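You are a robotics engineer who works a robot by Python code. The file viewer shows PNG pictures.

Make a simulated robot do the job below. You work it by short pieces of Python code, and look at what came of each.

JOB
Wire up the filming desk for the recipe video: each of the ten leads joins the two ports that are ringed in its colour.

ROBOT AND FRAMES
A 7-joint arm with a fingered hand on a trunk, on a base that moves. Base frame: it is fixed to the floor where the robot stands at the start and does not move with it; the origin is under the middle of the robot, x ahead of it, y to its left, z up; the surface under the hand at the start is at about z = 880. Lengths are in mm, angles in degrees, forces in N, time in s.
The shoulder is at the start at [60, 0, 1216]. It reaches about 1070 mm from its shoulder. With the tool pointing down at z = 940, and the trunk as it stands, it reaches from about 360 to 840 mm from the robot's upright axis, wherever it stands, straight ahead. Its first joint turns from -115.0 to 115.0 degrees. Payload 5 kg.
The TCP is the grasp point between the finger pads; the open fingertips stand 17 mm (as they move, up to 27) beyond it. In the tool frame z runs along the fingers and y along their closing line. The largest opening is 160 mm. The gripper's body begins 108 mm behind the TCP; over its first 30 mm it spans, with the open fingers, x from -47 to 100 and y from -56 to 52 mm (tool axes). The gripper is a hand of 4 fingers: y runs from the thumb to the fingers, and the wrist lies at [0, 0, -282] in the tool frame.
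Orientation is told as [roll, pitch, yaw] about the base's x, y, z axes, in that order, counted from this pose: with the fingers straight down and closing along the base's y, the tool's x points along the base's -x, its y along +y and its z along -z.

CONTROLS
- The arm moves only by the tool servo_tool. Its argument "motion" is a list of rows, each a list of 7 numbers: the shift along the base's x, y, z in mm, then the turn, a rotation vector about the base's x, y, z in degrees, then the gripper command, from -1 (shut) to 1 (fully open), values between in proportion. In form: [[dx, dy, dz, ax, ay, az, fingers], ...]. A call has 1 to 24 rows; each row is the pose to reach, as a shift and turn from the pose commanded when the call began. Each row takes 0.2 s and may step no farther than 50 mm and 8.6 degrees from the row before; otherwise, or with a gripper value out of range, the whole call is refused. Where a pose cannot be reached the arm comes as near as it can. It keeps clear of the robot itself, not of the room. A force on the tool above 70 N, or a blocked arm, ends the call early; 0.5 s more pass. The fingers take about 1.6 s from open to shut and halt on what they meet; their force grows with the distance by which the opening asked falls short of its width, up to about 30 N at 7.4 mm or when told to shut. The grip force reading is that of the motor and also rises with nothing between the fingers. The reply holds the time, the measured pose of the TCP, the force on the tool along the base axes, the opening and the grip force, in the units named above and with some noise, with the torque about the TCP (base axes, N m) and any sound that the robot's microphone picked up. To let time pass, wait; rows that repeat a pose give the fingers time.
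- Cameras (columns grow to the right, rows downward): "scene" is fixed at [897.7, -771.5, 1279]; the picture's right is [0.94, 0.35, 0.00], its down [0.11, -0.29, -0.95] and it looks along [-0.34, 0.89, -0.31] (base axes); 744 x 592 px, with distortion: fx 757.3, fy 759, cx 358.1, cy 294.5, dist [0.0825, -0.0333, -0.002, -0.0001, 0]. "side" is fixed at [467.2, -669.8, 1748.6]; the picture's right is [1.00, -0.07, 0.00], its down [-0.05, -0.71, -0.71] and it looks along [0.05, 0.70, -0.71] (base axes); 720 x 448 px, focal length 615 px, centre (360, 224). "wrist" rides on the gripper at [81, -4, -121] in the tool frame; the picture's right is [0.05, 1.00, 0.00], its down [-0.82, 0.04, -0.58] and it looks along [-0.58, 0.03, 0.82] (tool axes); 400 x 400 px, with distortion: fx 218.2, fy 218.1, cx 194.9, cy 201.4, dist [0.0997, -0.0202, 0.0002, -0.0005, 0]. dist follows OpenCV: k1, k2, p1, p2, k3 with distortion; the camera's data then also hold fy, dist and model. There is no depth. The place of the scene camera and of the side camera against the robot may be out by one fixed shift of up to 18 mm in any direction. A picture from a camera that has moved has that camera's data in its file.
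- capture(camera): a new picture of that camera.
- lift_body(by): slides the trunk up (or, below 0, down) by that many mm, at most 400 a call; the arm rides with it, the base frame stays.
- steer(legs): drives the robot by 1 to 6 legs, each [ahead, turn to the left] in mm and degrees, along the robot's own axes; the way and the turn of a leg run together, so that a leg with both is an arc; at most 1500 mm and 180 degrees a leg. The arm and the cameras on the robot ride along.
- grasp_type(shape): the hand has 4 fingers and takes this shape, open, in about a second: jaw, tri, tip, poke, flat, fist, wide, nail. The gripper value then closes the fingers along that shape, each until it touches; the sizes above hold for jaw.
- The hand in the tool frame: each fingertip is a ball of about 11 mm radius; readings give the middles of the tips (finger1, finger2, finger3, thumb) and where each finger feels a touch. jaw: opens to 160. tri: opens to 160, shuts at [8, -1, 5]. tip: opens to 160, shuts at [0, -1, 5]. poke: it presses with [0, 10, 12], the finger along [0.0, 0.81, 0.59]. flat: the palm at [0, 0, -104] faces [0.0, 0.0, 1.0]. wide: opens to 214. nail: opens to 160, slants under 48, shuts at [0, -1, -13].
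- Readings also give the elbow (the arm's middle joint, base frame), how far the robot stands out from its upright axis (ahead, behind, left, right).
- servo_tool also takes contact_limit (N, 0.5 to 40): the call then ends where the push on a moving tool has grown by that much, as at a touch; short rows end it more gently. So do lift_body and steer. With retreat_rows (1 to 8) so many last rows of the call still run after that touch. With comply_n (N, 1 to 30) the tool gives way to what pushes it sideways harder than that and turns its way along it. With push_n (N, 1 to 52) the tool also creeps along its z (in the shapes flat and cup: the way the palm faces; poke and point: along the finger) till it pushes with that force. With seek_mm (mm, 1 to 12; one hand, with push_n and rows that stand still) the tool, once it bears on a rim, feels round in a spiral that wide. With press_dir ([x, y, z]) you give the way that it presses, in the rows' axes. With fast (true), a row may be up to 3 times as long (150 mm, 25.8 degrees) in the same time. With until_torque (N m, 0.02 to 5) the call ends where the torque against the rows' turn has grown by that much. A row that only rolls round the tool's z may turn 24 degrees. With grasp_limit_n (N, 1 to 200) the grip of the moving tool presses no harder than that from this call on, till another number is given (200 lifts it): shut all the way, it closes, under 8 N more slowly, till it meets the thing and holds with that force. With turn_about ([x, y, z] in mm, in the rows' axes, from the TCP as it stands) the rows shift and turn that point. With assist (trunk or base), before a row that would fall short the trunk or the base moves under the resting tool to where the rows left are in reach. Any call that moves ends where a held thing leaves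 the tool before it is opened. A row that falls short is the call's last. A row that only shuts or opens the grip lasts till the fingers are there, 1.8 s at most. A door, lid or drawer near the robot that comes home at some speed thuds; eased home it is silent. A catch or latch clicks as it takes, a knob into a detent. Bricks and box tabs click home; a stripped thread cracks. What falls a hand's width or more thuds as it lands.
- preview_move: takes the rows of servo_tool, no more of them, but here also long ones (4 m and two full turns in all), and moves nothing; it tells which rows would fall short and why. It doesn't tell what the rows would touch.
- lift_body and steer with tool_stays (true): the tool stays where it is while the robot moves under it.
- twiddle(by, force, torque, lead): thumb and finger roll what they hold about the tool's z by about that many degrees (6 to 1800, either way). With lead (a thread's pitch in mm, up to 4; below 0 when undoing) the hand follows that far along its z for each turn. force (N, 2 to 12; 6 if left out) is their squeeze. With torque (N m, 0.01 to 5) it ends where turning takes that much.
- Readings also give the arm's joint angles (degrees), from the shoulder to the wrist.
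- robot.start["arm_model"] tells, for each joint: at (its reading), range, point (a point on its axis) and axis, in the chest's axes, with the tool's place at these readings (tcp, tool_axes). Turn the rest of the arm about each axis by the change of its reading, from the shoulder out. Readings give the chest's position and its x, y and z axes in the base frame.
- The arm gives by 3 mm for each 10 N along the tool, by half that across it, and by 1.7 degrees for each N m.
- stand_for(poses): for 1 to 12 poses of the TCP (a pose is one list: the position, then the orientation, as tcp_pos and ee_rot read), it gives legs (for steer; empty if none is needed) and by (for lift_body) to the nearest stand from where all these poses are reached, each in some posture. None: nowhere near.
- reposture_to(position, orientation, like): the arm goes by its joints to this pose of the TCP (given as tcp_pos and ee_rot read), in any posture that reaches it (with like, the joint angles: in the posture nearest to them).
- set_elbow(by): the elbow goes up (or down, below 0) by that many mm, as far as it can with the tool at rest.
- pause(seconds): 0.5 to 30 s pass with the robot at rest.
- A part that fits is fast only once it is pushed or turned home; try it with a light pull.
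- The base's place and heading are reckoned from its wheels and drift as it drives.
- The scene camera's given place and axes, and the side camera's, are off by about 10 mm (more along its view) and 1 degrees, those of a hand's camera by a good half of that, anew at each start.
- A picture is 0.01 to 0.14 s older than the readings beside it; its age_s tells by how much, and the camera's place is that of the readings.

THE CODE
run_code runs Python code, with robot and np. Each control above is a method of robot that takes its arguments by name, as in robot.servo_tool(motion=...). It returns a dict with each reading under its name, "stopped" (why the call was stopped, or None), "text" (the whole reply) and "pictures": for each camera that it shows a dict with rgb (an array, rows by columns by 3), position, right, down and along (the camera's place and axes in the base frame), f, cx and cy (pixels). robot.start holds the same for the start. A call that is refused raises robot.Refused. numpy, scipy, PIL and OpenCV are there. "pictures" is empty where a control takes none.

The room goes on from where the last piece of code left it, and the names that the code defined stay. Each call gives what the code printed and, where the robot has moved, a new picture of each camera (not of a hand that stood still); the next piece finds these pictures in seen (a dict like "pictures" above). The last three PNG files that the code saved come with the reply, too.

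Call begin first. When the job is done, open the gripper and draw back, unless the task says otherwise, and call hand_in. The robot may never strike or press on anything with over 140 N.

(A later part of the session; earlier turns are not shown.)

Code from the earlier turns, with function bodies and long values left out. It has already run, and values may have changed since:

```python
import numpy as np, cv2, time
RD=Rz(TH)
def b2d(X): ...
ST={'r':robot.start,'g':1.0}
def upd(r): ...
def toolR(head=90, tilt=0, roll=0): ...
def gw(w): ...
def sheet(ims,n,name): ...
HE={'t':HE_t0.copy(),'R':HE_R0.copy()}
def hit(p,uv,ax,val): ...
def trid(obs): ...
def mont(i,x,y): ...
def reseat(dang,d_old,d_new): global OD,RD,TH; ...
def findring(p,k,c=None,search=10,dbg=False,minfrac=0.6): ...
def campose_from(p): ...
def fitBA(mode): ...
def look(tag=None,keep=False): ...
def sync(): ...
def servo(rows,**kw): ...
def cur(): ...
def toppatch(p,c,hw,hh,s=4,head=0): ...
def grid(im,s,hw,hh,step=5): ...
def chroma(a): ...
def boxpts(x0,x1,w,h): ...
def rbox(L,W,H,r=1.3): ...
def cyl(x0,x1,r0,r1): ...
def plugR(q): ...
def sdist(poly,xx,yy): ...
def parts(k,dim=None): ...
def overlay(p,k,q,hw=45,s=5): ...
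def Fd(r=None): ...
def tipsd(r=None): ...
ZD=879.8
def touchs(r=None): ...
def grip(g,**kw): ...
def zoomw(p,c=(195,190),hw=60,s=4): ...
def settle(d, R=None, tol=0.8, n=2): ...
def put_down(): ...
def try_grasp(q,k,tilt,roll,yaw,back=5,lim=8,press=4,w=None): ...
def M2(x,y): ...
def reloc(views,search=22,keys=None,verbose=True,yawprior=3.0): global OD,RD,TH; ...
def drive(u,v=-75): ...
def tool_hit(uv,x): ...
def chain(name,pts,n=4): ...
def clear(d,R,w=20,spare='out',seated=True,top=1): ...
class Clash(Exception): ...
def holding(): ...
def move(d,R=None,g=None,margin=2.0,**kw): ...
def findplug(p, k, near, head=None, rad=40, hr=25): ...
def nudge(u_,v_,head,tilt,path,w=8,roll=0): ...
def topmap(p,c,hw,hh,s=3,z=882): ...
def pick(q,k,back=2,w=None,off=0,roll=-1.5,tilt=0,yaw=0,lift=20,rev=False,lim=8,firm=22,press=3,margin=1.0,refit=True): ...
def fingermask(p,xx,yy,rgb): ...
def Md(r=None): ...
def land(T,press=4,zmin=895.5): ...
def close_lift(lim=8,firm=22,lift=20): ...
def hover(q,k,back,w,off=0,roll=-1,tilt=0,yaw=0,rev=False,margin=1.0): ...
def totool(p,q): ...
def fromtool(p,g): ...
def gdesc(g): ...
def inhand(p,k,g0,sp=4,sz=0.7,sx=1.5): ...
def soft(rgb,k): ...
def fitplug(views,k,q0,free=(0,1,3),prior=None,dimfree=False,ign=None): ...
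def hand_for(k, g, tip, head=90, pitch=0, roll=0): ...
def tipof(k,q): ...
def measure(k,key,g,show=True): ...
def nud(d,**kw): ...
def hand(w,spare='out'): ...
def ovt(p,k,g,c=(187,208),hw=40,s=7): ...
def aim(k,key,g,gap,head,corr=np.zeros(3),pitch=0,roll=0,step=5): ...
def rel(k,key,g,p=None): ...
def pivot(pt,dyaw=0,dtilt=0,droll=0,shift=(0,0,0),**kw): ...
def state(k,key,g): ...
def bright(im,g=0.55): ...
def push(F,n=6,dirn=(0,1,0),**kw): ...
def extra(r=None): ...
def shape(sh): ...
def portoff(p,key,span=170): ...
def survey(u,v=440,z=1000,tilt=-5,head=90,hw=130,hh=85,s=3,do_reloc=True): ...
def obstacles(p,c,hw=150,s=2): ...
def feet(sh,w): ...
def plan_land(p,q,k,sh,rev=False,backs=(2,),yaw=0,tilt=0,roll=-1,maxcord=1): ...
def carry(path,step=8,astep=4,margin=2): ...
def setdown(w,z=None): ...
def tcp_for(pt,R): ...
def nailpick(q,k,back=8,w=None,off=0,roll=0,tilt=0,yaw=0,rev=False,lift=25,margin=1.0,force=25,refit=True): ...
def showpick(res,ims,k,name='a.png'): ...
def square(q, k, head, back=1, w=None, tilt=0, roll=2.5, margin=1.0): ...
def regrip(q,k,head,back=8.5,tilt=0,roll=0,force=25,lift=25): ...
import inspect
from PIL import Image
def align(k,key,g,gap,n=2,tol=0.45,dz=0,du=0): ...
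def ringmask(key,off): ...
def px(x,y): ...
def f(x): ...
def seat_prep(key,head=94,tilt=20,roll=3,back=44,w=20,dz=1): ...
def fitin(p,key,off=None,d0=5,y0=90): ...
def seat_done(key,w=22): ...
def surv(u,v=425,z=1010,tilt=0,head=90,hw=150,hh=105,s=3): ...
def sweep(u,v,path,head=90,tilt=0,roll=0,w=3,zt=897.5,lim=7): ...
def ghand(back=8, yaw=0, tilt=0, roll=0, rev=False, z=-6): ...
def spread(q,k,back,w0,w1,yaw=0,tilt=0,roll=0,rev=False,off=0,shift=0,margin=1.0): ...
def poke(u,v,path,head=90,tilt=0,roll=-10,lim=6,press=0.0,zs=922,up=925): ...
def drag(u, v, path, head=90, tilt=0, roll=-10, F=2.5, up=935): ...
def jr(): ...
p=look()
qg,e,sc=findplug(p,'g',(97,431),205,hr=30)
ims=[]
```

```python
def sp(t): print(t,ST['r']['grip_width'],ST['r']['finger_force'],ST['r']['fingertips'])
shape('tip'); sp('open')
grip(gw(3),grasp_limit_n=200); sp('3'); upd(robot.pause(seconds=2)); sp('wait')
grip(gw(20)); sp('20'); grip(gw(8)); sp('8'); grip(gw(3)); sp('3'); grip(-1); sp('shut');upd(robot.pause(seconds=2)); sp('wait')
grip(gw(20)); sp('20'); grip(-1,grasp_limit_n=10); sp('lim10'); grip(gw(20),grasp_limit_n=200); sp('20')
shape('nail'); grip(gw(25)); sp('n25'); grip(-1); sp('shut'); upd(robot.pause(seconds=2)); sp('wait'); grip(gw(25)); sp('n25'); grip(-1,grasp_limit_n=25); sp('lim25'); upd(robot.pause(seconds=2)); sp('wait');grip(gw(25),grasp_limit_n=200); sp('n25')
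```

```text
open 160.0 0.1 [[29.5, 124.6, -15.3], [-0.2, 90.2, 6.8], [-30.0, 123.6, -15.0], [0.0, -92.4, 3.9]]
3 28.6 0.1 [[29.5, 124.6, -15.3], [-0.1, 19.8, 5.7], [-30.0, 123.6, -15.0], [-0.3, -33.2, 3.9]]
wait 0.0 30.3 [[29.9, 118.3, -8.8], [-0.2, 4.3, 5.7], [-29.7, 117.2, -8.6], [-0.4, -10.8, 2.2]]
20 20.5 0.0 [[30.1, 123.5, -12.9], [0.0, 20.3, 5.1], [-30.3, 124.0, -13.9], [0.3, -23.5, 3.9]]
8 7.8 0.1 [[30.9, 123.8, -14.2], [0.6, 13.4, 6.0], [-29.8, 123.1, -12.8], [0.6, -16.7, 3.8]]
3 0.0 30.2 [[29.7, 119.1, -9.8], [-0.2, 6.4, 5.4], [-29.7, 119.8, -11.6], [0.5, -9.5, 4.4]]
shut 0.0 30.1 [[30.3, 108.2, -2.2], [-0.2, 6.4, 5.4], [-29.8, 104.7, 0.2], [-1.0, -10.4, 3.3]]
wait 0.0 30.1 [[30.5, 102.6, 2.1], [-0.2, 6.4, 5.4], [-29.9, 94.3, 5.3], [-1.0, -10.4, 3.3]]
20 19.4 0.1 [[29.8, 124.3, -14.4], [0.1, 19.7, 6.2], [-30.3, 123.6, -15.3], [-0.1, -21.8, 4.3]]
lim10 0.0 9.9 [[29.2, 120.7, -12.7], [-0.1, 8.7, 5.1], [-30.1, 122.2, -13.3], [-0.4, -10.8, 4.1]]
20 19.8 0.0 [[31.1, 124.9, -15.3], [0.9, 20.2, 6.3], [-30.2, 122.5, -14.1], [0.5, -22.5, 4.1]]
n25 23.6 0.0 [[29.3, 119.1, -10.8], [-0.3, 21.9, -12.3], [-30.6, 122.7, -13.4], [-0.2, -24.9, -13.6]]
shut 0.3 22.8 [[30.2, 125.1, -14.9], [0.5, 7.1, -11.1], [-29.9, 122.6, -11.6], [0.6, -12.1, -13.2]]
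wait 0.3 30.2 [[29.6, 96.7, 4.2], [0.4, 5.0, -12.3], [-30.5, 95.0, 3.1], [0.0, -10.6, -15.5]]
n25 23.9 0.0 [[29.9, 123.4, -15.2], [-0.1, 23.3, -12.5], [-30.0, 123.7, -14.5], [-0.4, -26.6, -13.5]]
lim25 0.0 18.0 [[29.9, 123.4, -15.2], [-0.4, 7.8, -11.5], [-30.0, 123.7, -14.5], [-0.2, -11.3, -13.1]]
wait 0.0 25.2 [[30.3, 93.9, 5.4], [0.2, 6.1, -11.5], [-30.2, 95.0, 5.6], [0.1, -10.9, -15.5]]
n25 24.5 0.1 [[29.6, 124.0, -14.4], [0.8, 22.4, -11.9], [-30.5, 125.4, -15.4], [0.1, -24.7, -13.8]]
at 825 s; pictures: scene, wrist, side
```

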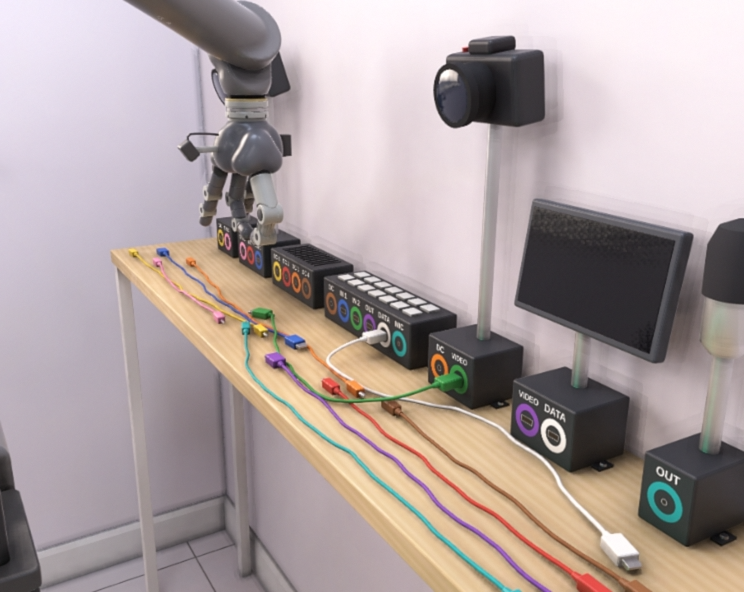

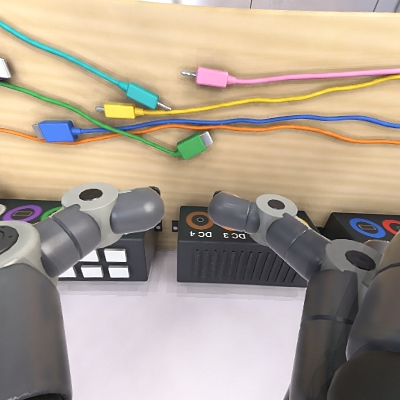

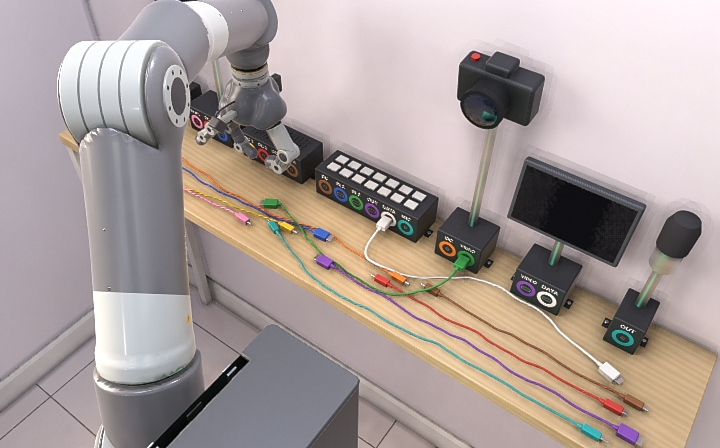

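```python
def shove(pts,h=19.8,head=90,tilt=0,roll=-10,lim=5,up=935):
    # thumb ball centre along pts (u,v) at height h over the desk
    if ST['r']['shape']!='poke': shape('poke'); grip(1)
    R=toolR(head,tilt,roll); o=RD.T@R@np.array(ST['r']['fingertips'][3]); P=[np.array([a,b,ZD+h])-o for a,b in pts]
    move([P[0][0],P[0][1],max(cur()[2],935)],R,margin=None,quiet=True); move(P[0]+[0,0,14],margin=None,quiet=True); settle(P[0]+[0,0,14])
    r=move([cur()[0],cur()[1],P[0][2]],step=2,contact_limit=2,quiet=True,margin=None); print('down: ball',tipsd()[3]-[0,0,ZD],r['stopped'] is not None)
    e=cur()-P[0]
    for a in P[1:]:
        r=move(a+e,step=4,margin=None,quiet=True,contact_limit=lim); print('   ',tipsd()[3]-[0,0,ZD],Fd(),r['stopped'])
        if r['stopped']: break
    d=P[-1]-P[-2]; move(cur()-3*d/np.linalg.norm(d),margin=None,quiet=True); move([cur()[0],cur()[1],up],margin=None,quiet=True)
shove([(87,399),(84,434)])
move([100,420,1000],toolR(90,0),margin=None); shape('nail'); p=look()
qg,e,sc=findplug(p,'g',(97,440)); print(qg,e,sc)
Image.fromarray(topmap(p,[130,420],130,80,3)).save('a.png')
```

```text
down: ball [ 87.91 399.33  19.27] False
    [ 84.79 433.12  19.08] [ 0.76 -1.33  2.2 ] None
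[ 97.84 454.56 885.45 182.35   0.     0.  ] 0.12636026247973828 0.88057625
at 837 s; pictures: scene, wrist, side, a.png
```

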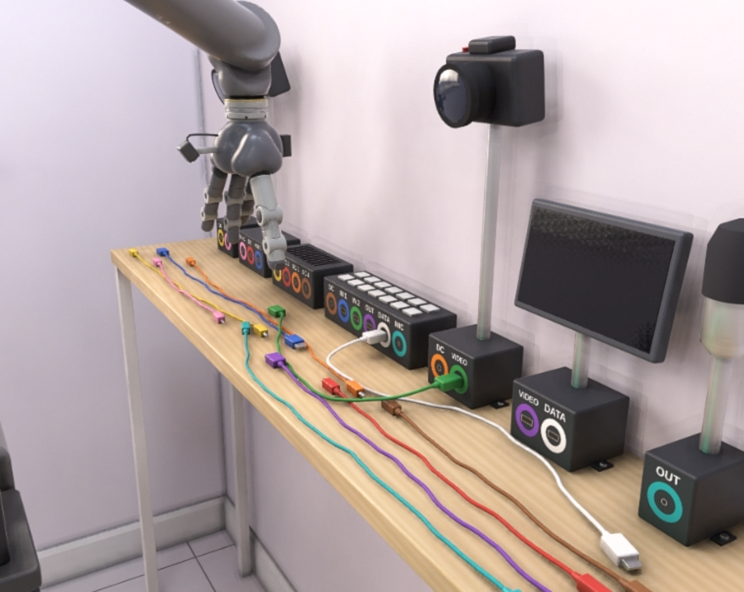

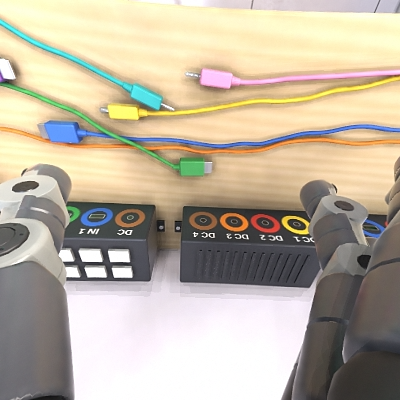

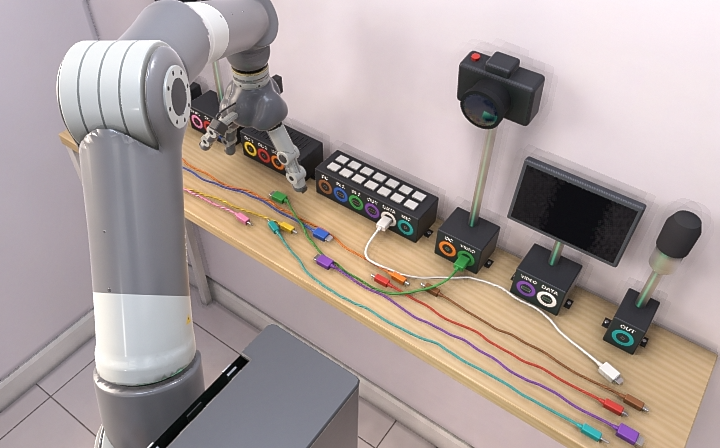

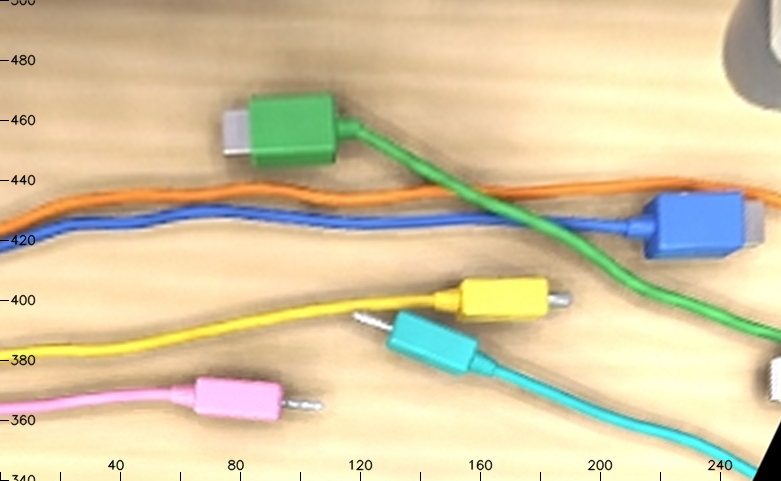

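```python
shove([(55,455),(60,425),(72,414),(95,414),(112,418)],h=17.5)
move([100,420,1000],toolR(90,0),margin=None); shape('nail'); p=look(); reloc(p)
qg,e,sc=findplug(p,'g',(97,450)); print(qg,e,sc)
Image.fromarray(topmap(p,[130,420],130,80,3)).save('a.png')
ims=[]
for yw in (-12,-17,-22):
    pl,im=plan_land(p,qg,'g','nail',backs=(8,10,5),yaw=yw,roll=0); ims.append(im[100:500,100:500])
sheet(ims,3,'b.png')
```

```text
down: ball [ 54.06 453.31  20.13] False
    [ 58.63 423.87  19.23] [-0.09 -0.21 -0.2 ] None
    [ 70.94 413.24  19.63] [0.78 0.02 0.4 ] None
    [ 94.32 412.13  18.53] [ 0.39 -0.45  0.2 ] None
    [110.12 418.21  19.03] [ 0.76  0.8  -0.3 ] None
reloc [0.06 1.17 0.02] ['bC', 'yP', 'rP', 'oP', 'nP', 'nS', 'bS'] rms 0.1 base [455.   -75.73 180.25]
[ 98.4  453.47 885.45 183.02   0.     0.  ] 0.13054951465837794 0.879668
no landing
landing {'back': 10, 'w': 27.4, 'off': 0.0} cord gap 0.0 plug gap 4.0 swept [0.41 0.  ] (2.0, 'thumb', 'power')
landing {'back': 8, 'w': 27.4, 'off': 0.0} cord gap 0.0 plug gap 4.0 swept [0.84 0.  ] (3.8, 'thumb', 'switch')
at 853 s; pictures: scene, wrist, side, a.png, b.png
```

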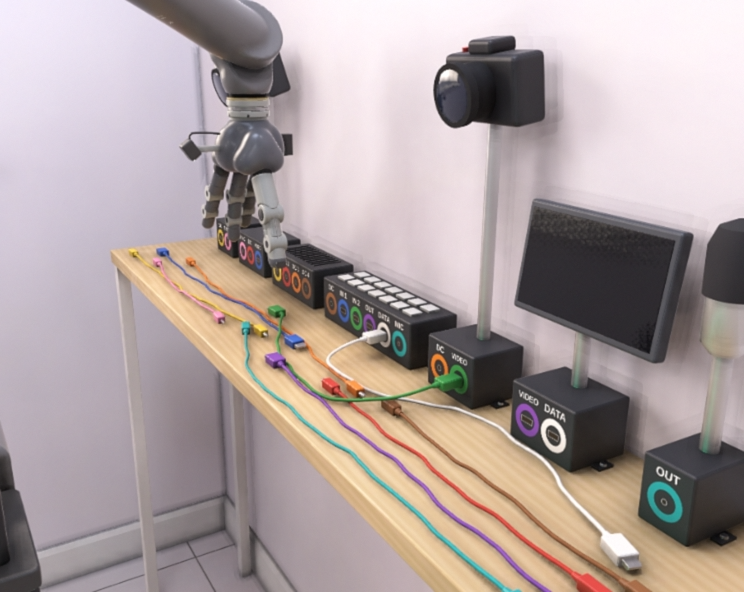

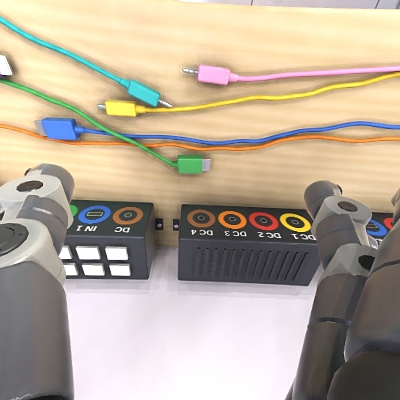

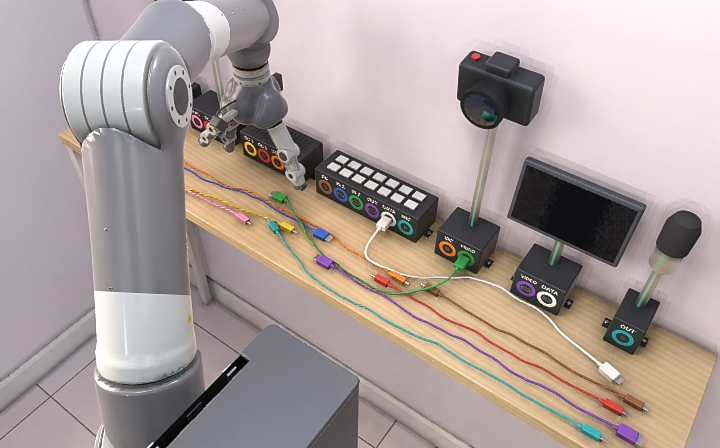

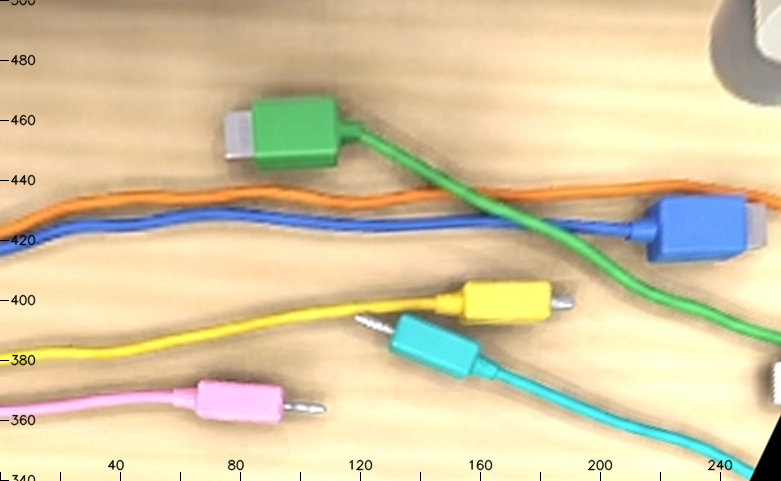

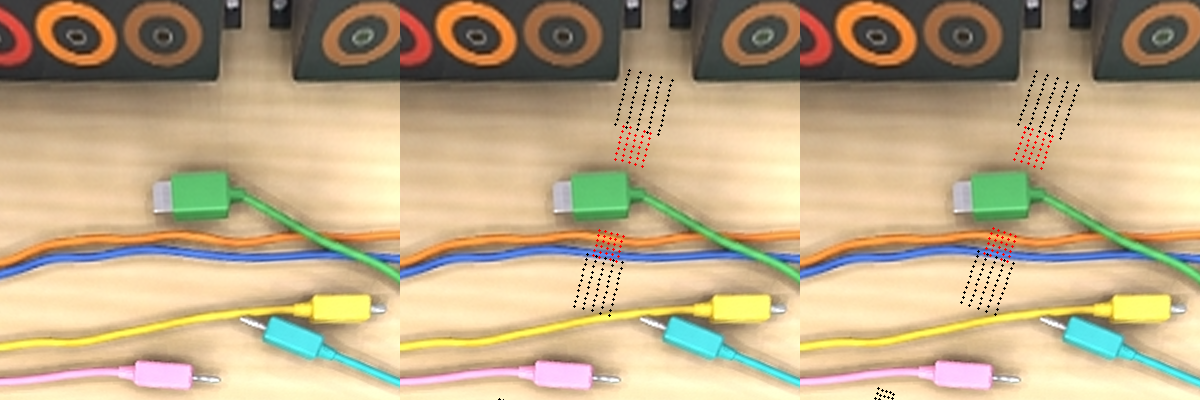

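```python
shape('poke'); grip(1)
poke(56,455,[(3,-30),(16,-41),(40,-41),(54,-38)],press=0.3)
move([100,420,1000],toolR(90,0),margin=None); shape('nail'); p=look()
qg,e,sc=findplug(p,'g',(97,450)); print(qg,e,sc)
Image.fromarray(topmap(p,[130,420],130,80,3)).save('a.png')
ims=[]
for yw in (-17,-22):
    pl,im=plan_land(p,qg,'g','nail',backs=(8,10,5),yaw=yw,roll=0); ims.append(im[100:500,100:500])
sheet(ims,2,'b.png')
```

```text
down: ball [ 53.97 455.89  15.86] [None, None, None, [-2.2, 3.8, 18.7]]
    [ 57.47 424.75  14.7 ] [-0.48  0.25  1.  ] None
    [ 71.12 414.68  15.76] [-0.12  1.35  3.1 ] None
    [ 93.76 413.69  14.01] [-0.89  0.42  0.1 ] None
    [108.49 417.88  16.22] [-0.02 -0.28  0.3 ] None
[ 99.3  452.23 885.45 180.17   0.     0.  ] 0.1312035503821532 0.879288
landing {'back': 8, 'w': 27.4, 'off': 0.0} cord gap 3.5 plug gap 4.0 swept [0. 0.] (4.3, 'thumb', 'power')
landing {'back': 5, 'w': 28.9, 'off': 0.0} cord gap 3.5 plug gap 4.0 swept [0.   0.32] (2.6, 'thumb', 'switch')
at 870 s; pictures: scene, wrist, side, a.png, b.png
```

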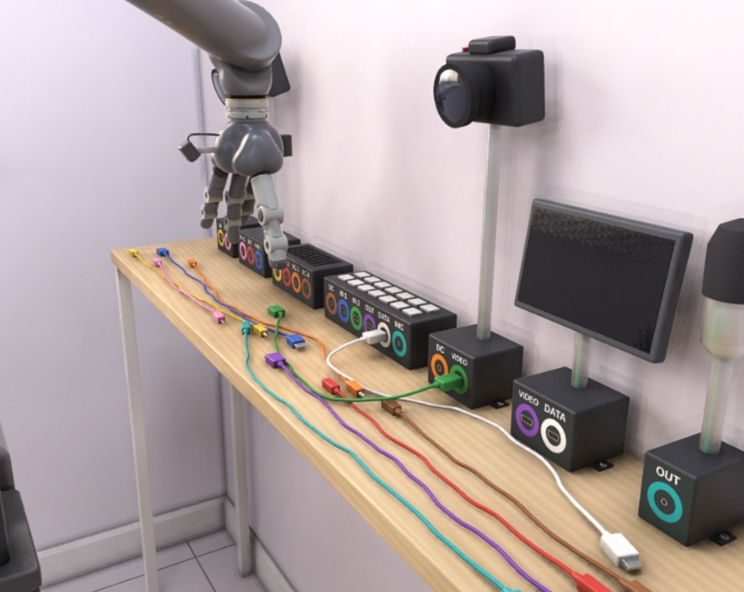

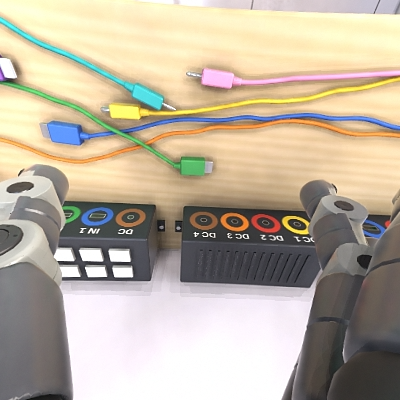

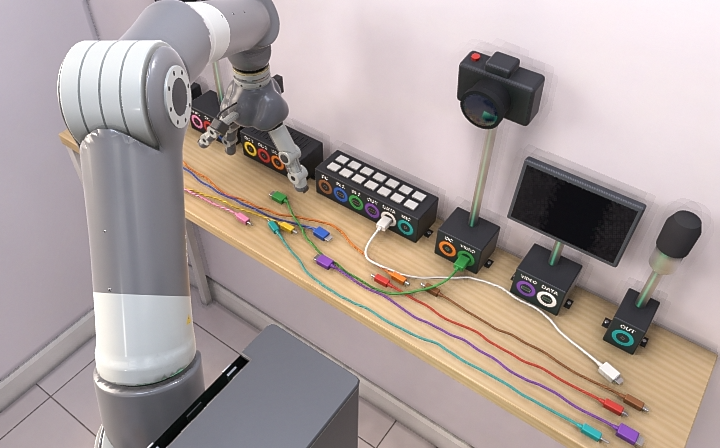

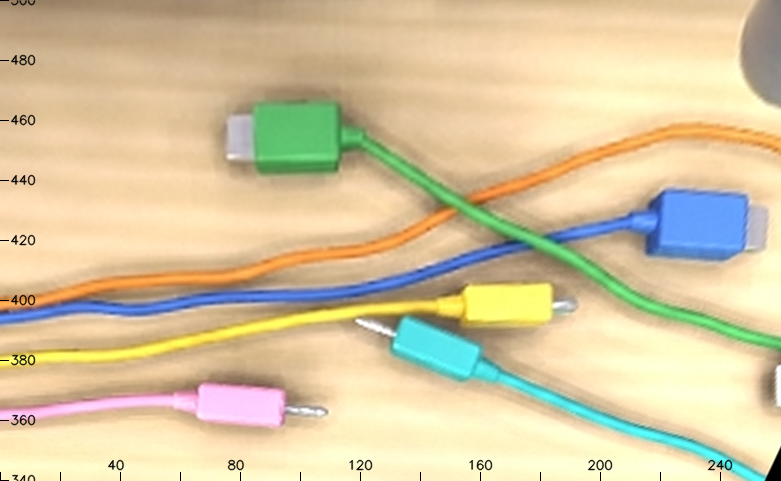

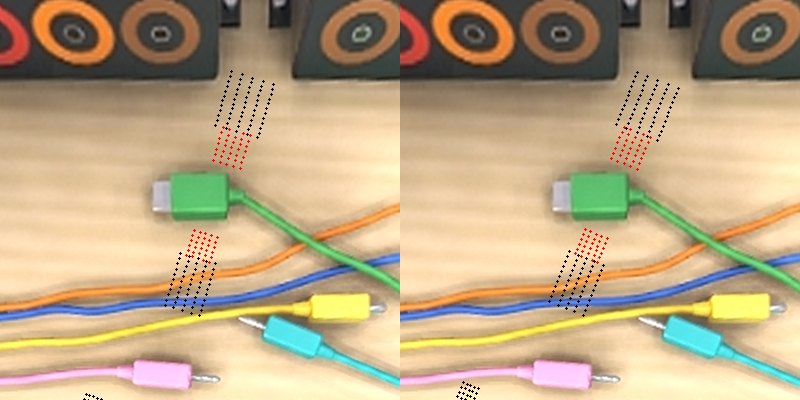

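```python
src=inspect.getsource(nailpick)
src=src.replace("force=25,refit=True):","force=25,refit=True,cmd=None):").replace("    r=grip(-1,grasp_limit_n=force)\n    if r['finger_force']<force*0.6: r=grip(-1)\n","    gc=-1 if cmd is None else gw(cmd)\n    r=grip(gc,grasp_limit_n=force)\n    if r['finger_force']<force*0.6: r=grip(gc)\n")
print('gc=' in src)
import linecache
def defn(src,name):
    fn='<%s_%d>'%(name,len(linecache.cache)); linecache.cache[fn]=(len(src),None,src.splitlines(True),fn); exec(compile(src,fn,'exec'),globals())
defn(src,'nailpick')
grip(gw(28)); move([107,440,975],toolR(163,0,1))
res,ims=nailpick(qg,'g',back=8,w=27.5,yaw=-17,roll=1,cmd=5)
print(ST['r']['fingertips'],ST['r']['finger_force'])
showpick(res,ims,'g')
```

```text
True
refit [ 1.6  -0.82] -1.5 0.22
down [105.74 450.74 879.9 ] F [ 0.14 -0.01  2.6 ] tips [15.72 12.05 16.75 13.72] [None, 17.6, None, -26.8]
shut 14.9 25.0 [[29.7, 114.9, 1.5], [-2.1, 9.3, -9.6], [-29.2, 114.9, 1.9], [1.3, -9.7, -12.0]]
on desk: centre(tool) [-11.13   0.03  -6.76] yaw 4.8 pitchup -0.1 roll -1.7 0.23
lifted : centre(tool) [-11.95   0.31  -5.61] yaw 4.1 pitchup -4.8 roll -4.4 0.19 w 13.8 [None, [-1.7, 10.5, -10.1], None, [0.4, -9.7, -11.1]]
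[[30.6, 98.4, 3.4], [-0.2, 16.9, -13.1], [-29.9, 94.1, 5.2], [0.0, -19.8, -14.8]] 25.1
at 887 s; pictures: scene, wrist, side, a.png
```

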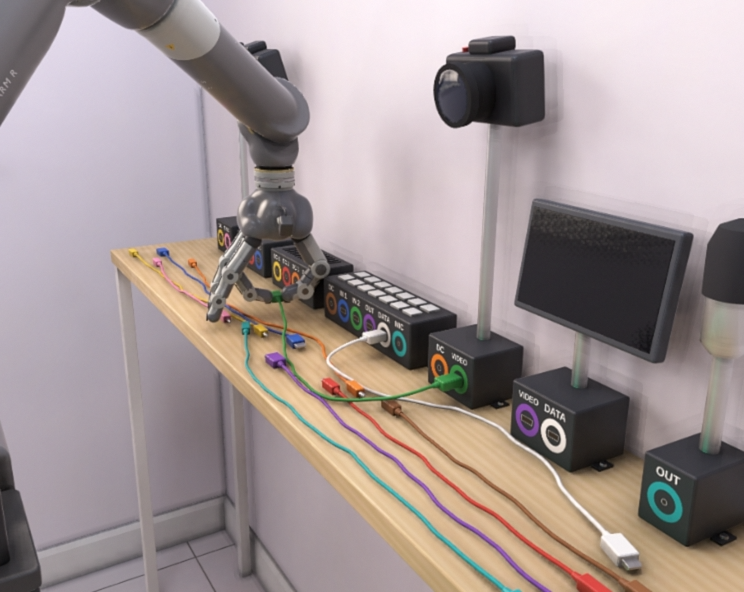

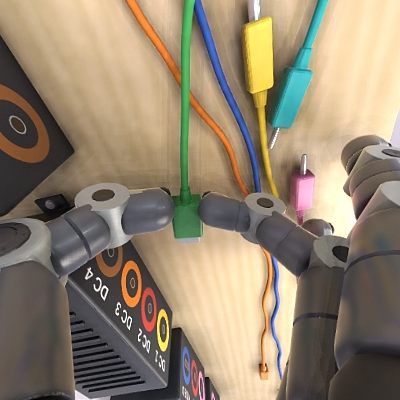

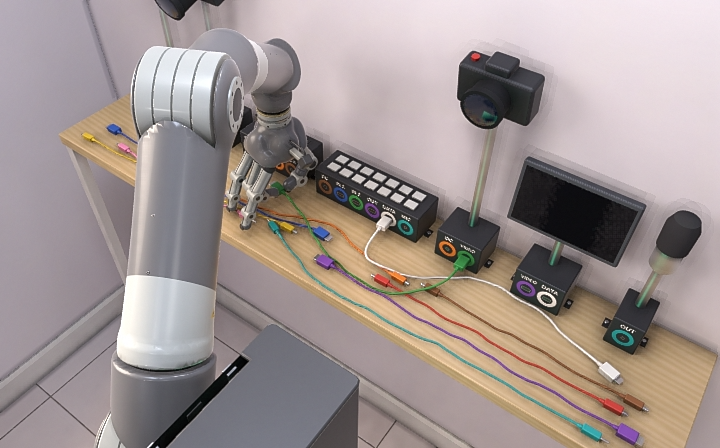

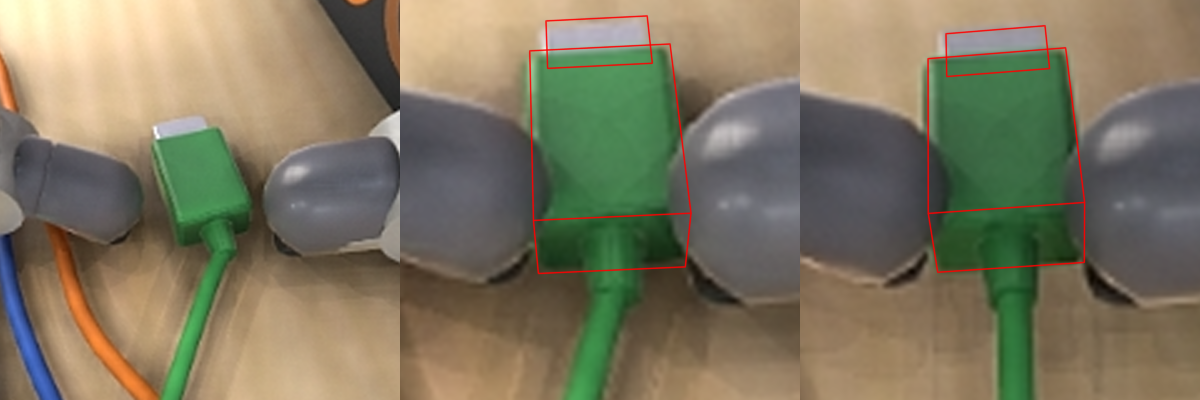

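```python
Gg=res[1]
ok=carry([([100,430,935],toolR(150,0,3)),([72,436,930],toolR(100,0,6))],step=6); print(ok,holding(),Fd())
p=look(); Image.fromarray(topmap(p,[150,420],150,80,3)).save('a.png')
```

```text
True True [-0.56  0.04 -0.2 ]
at 892 s; pictures: scene, wrist, side, a.png
```

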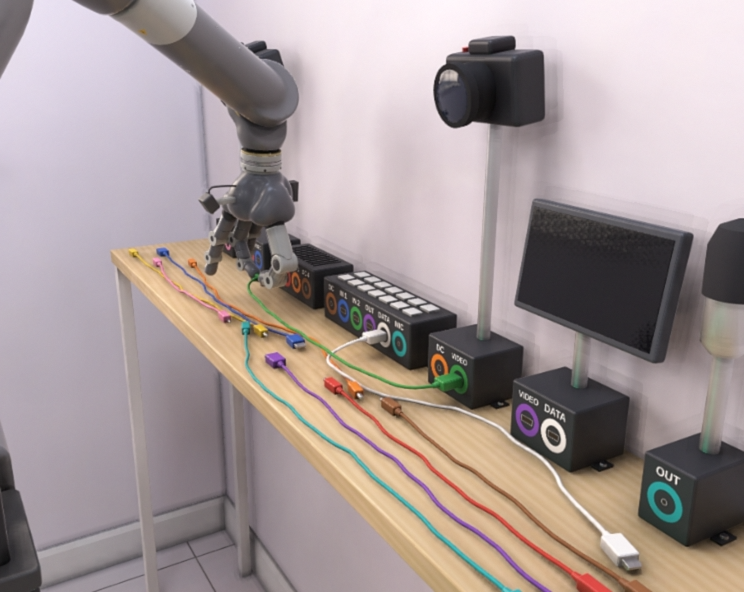

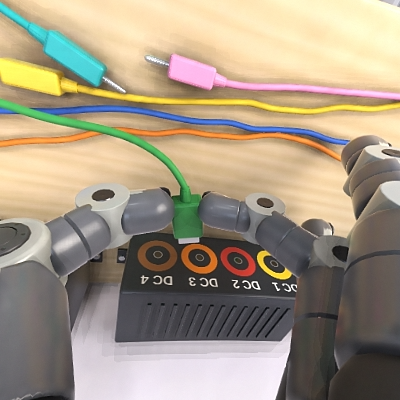

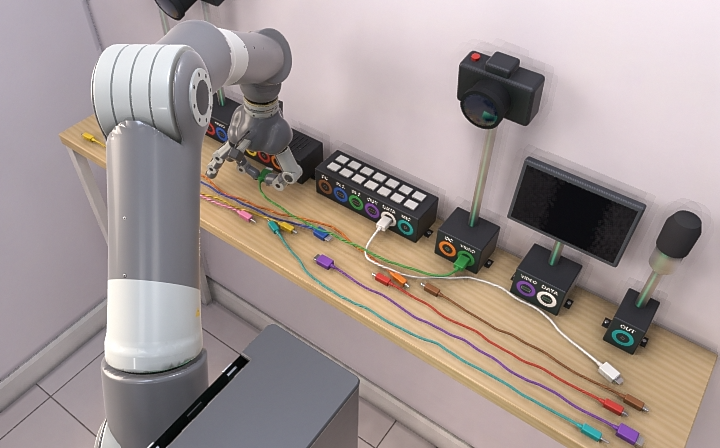

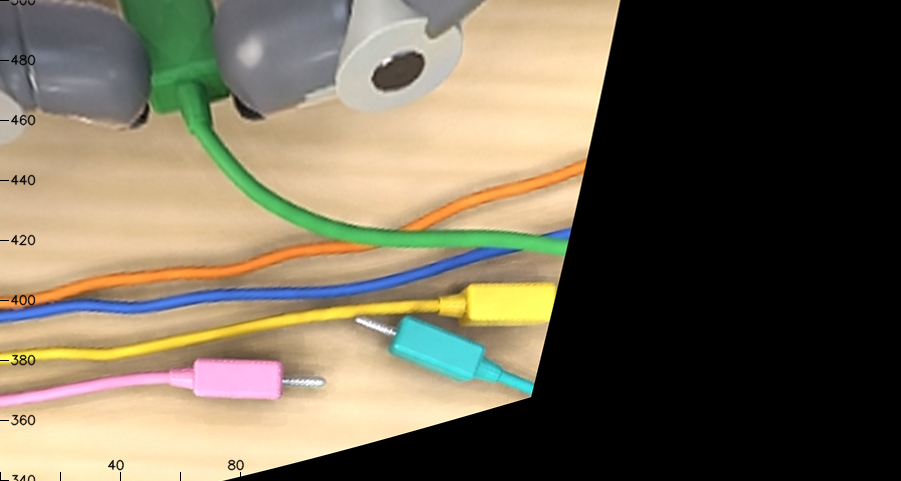

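```python
ok=carry([([80,440,900],toolR(88,0,7))],step=6); print(ok,holding(),Fd(),touchs())
grip(gw(9.5),grasp_limit_n=200); upd(robot.pause(seconds=1.5)); sp('9.5')
c=cur(); r=move([c[0],c[1],876],step=1.5,contact_limit=5,quiet=True,margin=None); print(b2d(r['tcp_pos']),Fd(),touchs(),tipsd()[:,2]-ZD)
pa=look()
grip(gw(34),grasp_limit_n=200); pb=look(); nud([0,0,40],step=8)
p,t=surv(190,v=415,z=1000,hw=190,hh=80,s=3)
qg,e,sc=findplug(p,'g',(85,445)); print(qg,e,sc)
Image.fromarray(t).save('a.png')
```

```text
True True [ 0.24  0.34 -0.8 ] [None, [-1.8, 9.2, -10.5], None, [0.9, -9.9, -11.6]]
9.5 13.2 16.7 [[29.9, 95.9, 4.8], [0.6, 17.0, -11.6], [-29.9, 94.1, 5.2], [-0.3, -19.2, -14.6]]
[ 81.03 439.83 881.2 ] [-0.08 -0.07  2.7 ] [[29.6, 94.0, 14.0], [-1.5, 10.3, -12.1], [-29.8, 93.9, 14.1], [0.9, -9.6, -13.5]] [ 8.76 15.18 10.34 13.29]
SHORT 4.4 0.7
reloc [-0.04 -0.28 -0.08] ['yP', 'oP', 'nP', 'nS', 'bS', 'gS', 'vS', 'wS'] rms 0.11 base [455.81 -75.06 180.32]
[ 76.51 453.03 885.45 133.26   0.     0.  ] 0.1354056800387947 0.898427
at 905 s; pictures: scene, wrist, side, a.png
```

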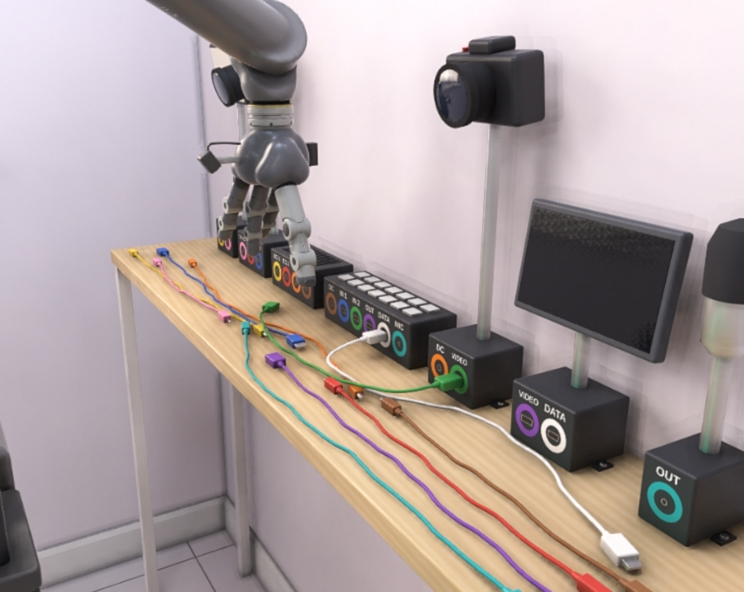

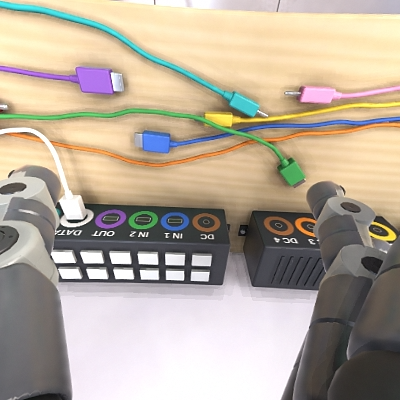

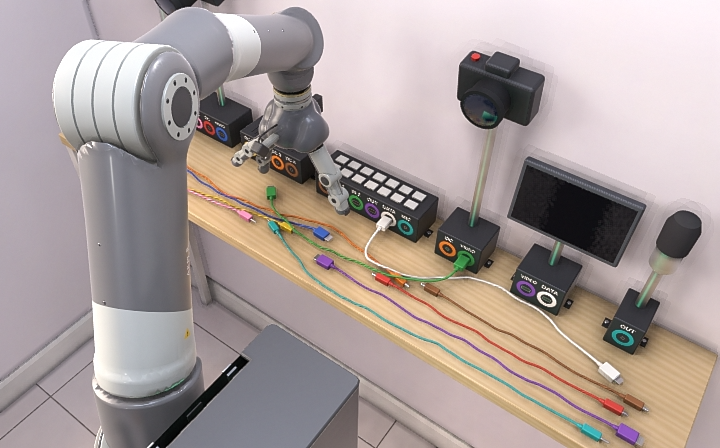

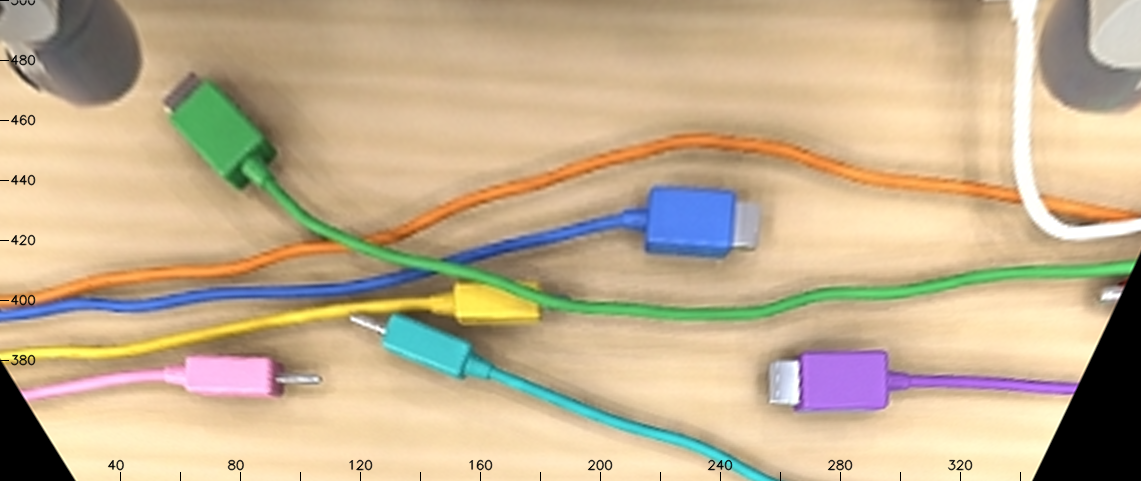

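```python
move([285,410,990],toolR(90,0)); p=look(); reloc(p)
q,e,sc=findplug(p,'v',(279,374),180); print(q,e,sc)
pl,im=plan_land(p,q,'v','nail',rev=True,backs=(9,8),yaw=-15,tilt=-13,roll=3)
Image.fromarray(im).save('a.png')
PV=p
```

```text
reloc [0.31 0.05 0.21] ['nS', 'bS', 'gS', 'vS', 'wS', 'tS'] rms 0.16 base [453.35 -75.8  180.11]
[277.75 372.61 885.45 179.77   0.     0.  ] 0.17051227237668015 0.95473427
landing {'back': 9, 'w': 27.4, 'off': 0.0} cord gap 0.0 plug gap 4.0 swept [0.   0.52] (6.1, 'f1', 'switch')
at 906 s; pictures: scene, wrist, side, a.png
```

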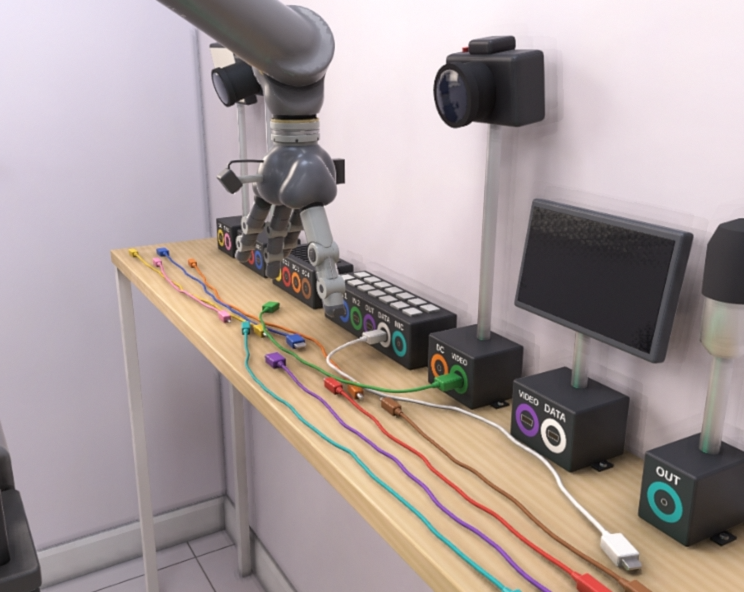

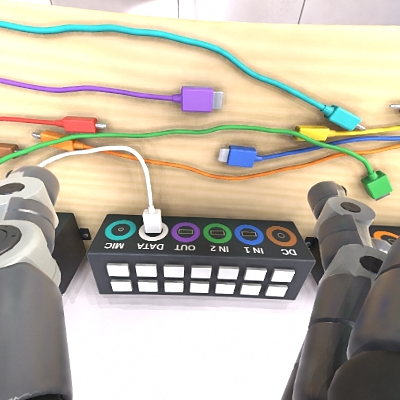

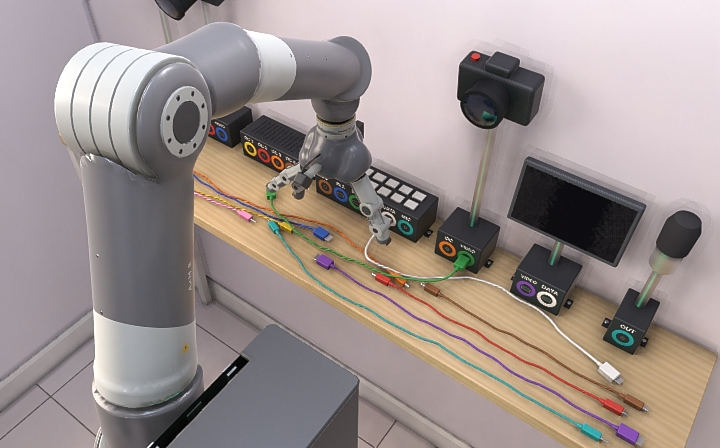

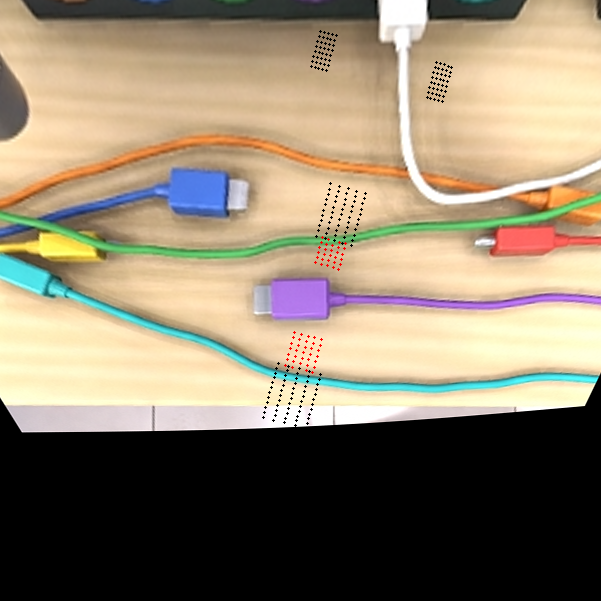

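```python
grip(gw(25.5)); move([288,372,960],toolR(-15,-13,3))
res,ims=nailpick(q,'v',back=8.5,w=25.5,off=-1.2,yaw=-15,tilt=-13,roll=3,rev=True)
print(ST['r']['fingertips'],ST['r']['finger_force'])
showpick(res,ims,'v')
```

```text
refit [ 0.6  -0.01] 0.7 0.19
down [284.86 371.8  881.4 ] F [-0.89  0.42  2.8 ] tips [25.29 13.78 14.38 14.78] [None, None, None, -17.4]
shut 12.9 25.2 [None, [-2.1, 7.4, -9.1], [-32.5, 117.3, 0.5], [1.9, -11.5, -10.1]]
on desk: centre(tool) [ 6.47 -2.85 -3.3 ] yaw -173.1 pitchup -12.1 roll 4.3 0.24
lifted : centre(tool) [ 7.14 -3.01 -3.71] yaw -173.7 pitchup 3.8 roll 3.9 0.22 w 11.9 [None, [-0.9, 9.2, -10.6], None, [0.8, -11.3, -11.7]]
[[30.1, 104.5, 0.5], [0.0, 16.1, -12.1], [-29.1, 99.3, 3.0], [-0.5, -20.5, -14.2]] 11.8
at 924 s; pictures: scene, wrist, side, a.png
```

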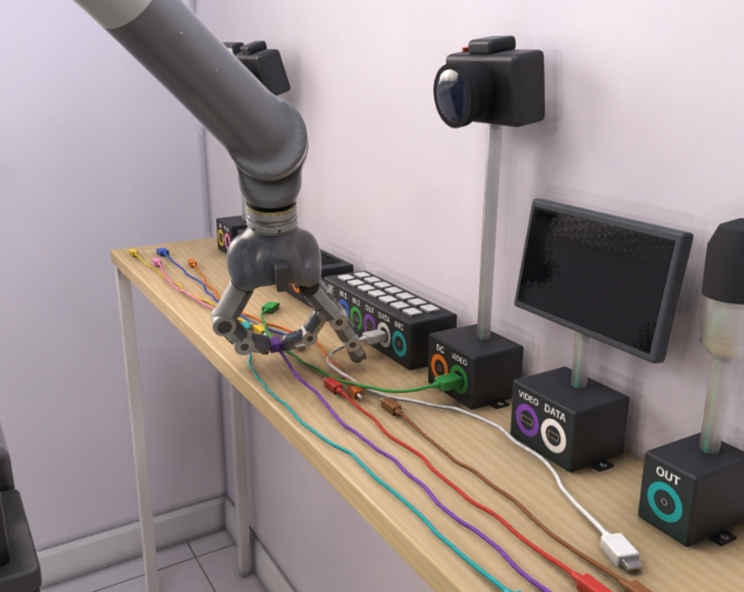

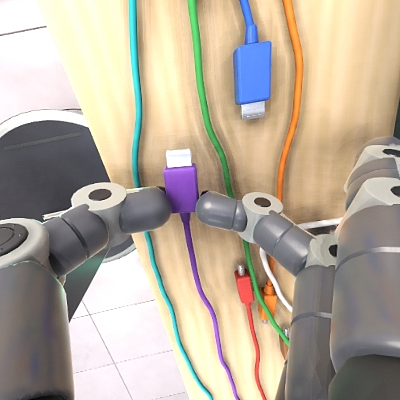

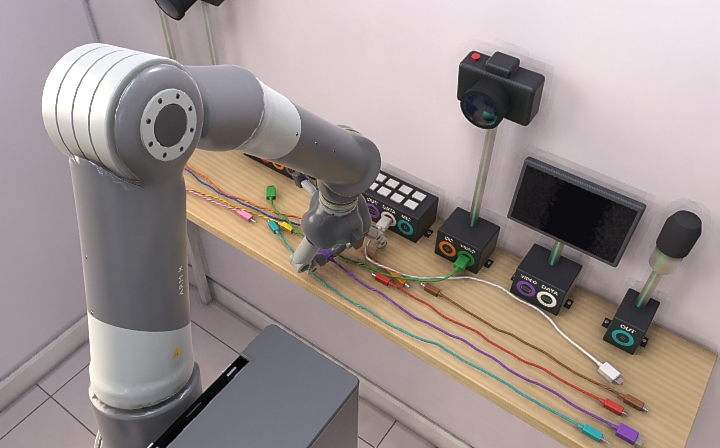

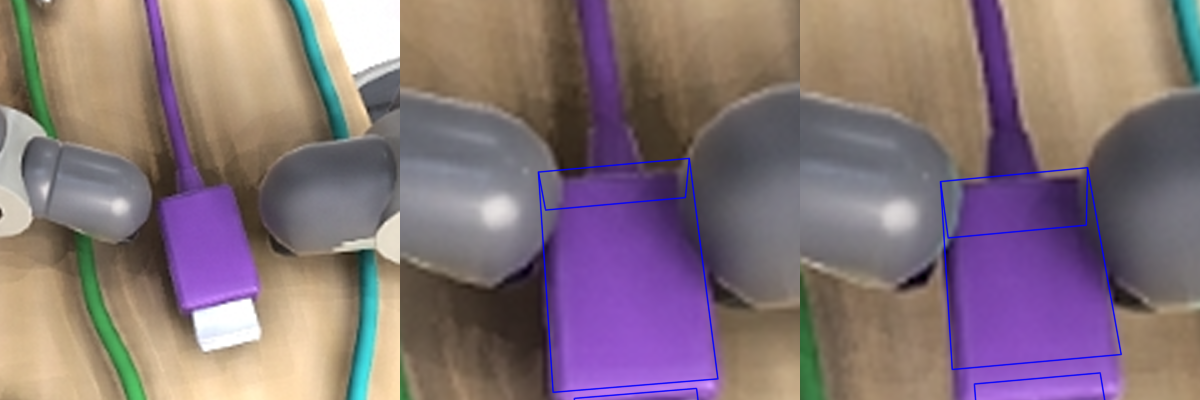

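```python
p=look()
sheet([zoomw(ims[1],(182,185),42,8),zoomw(p,(182,185),42,8)],2,'a.png')
print(HE, ST['r']['finger_force'],ST['r']['grip_width'])
```

```text
{'t': array([  78.34,    0.67, -115.24]), 'R': array([[ 0.05, -0.81, -0.58],
       [ 1.  ,  0.04,  0.03],
       [-0.  , -0.58,  0.81]])} 11.8 11.9
at 924 s; pictures: a.png
```

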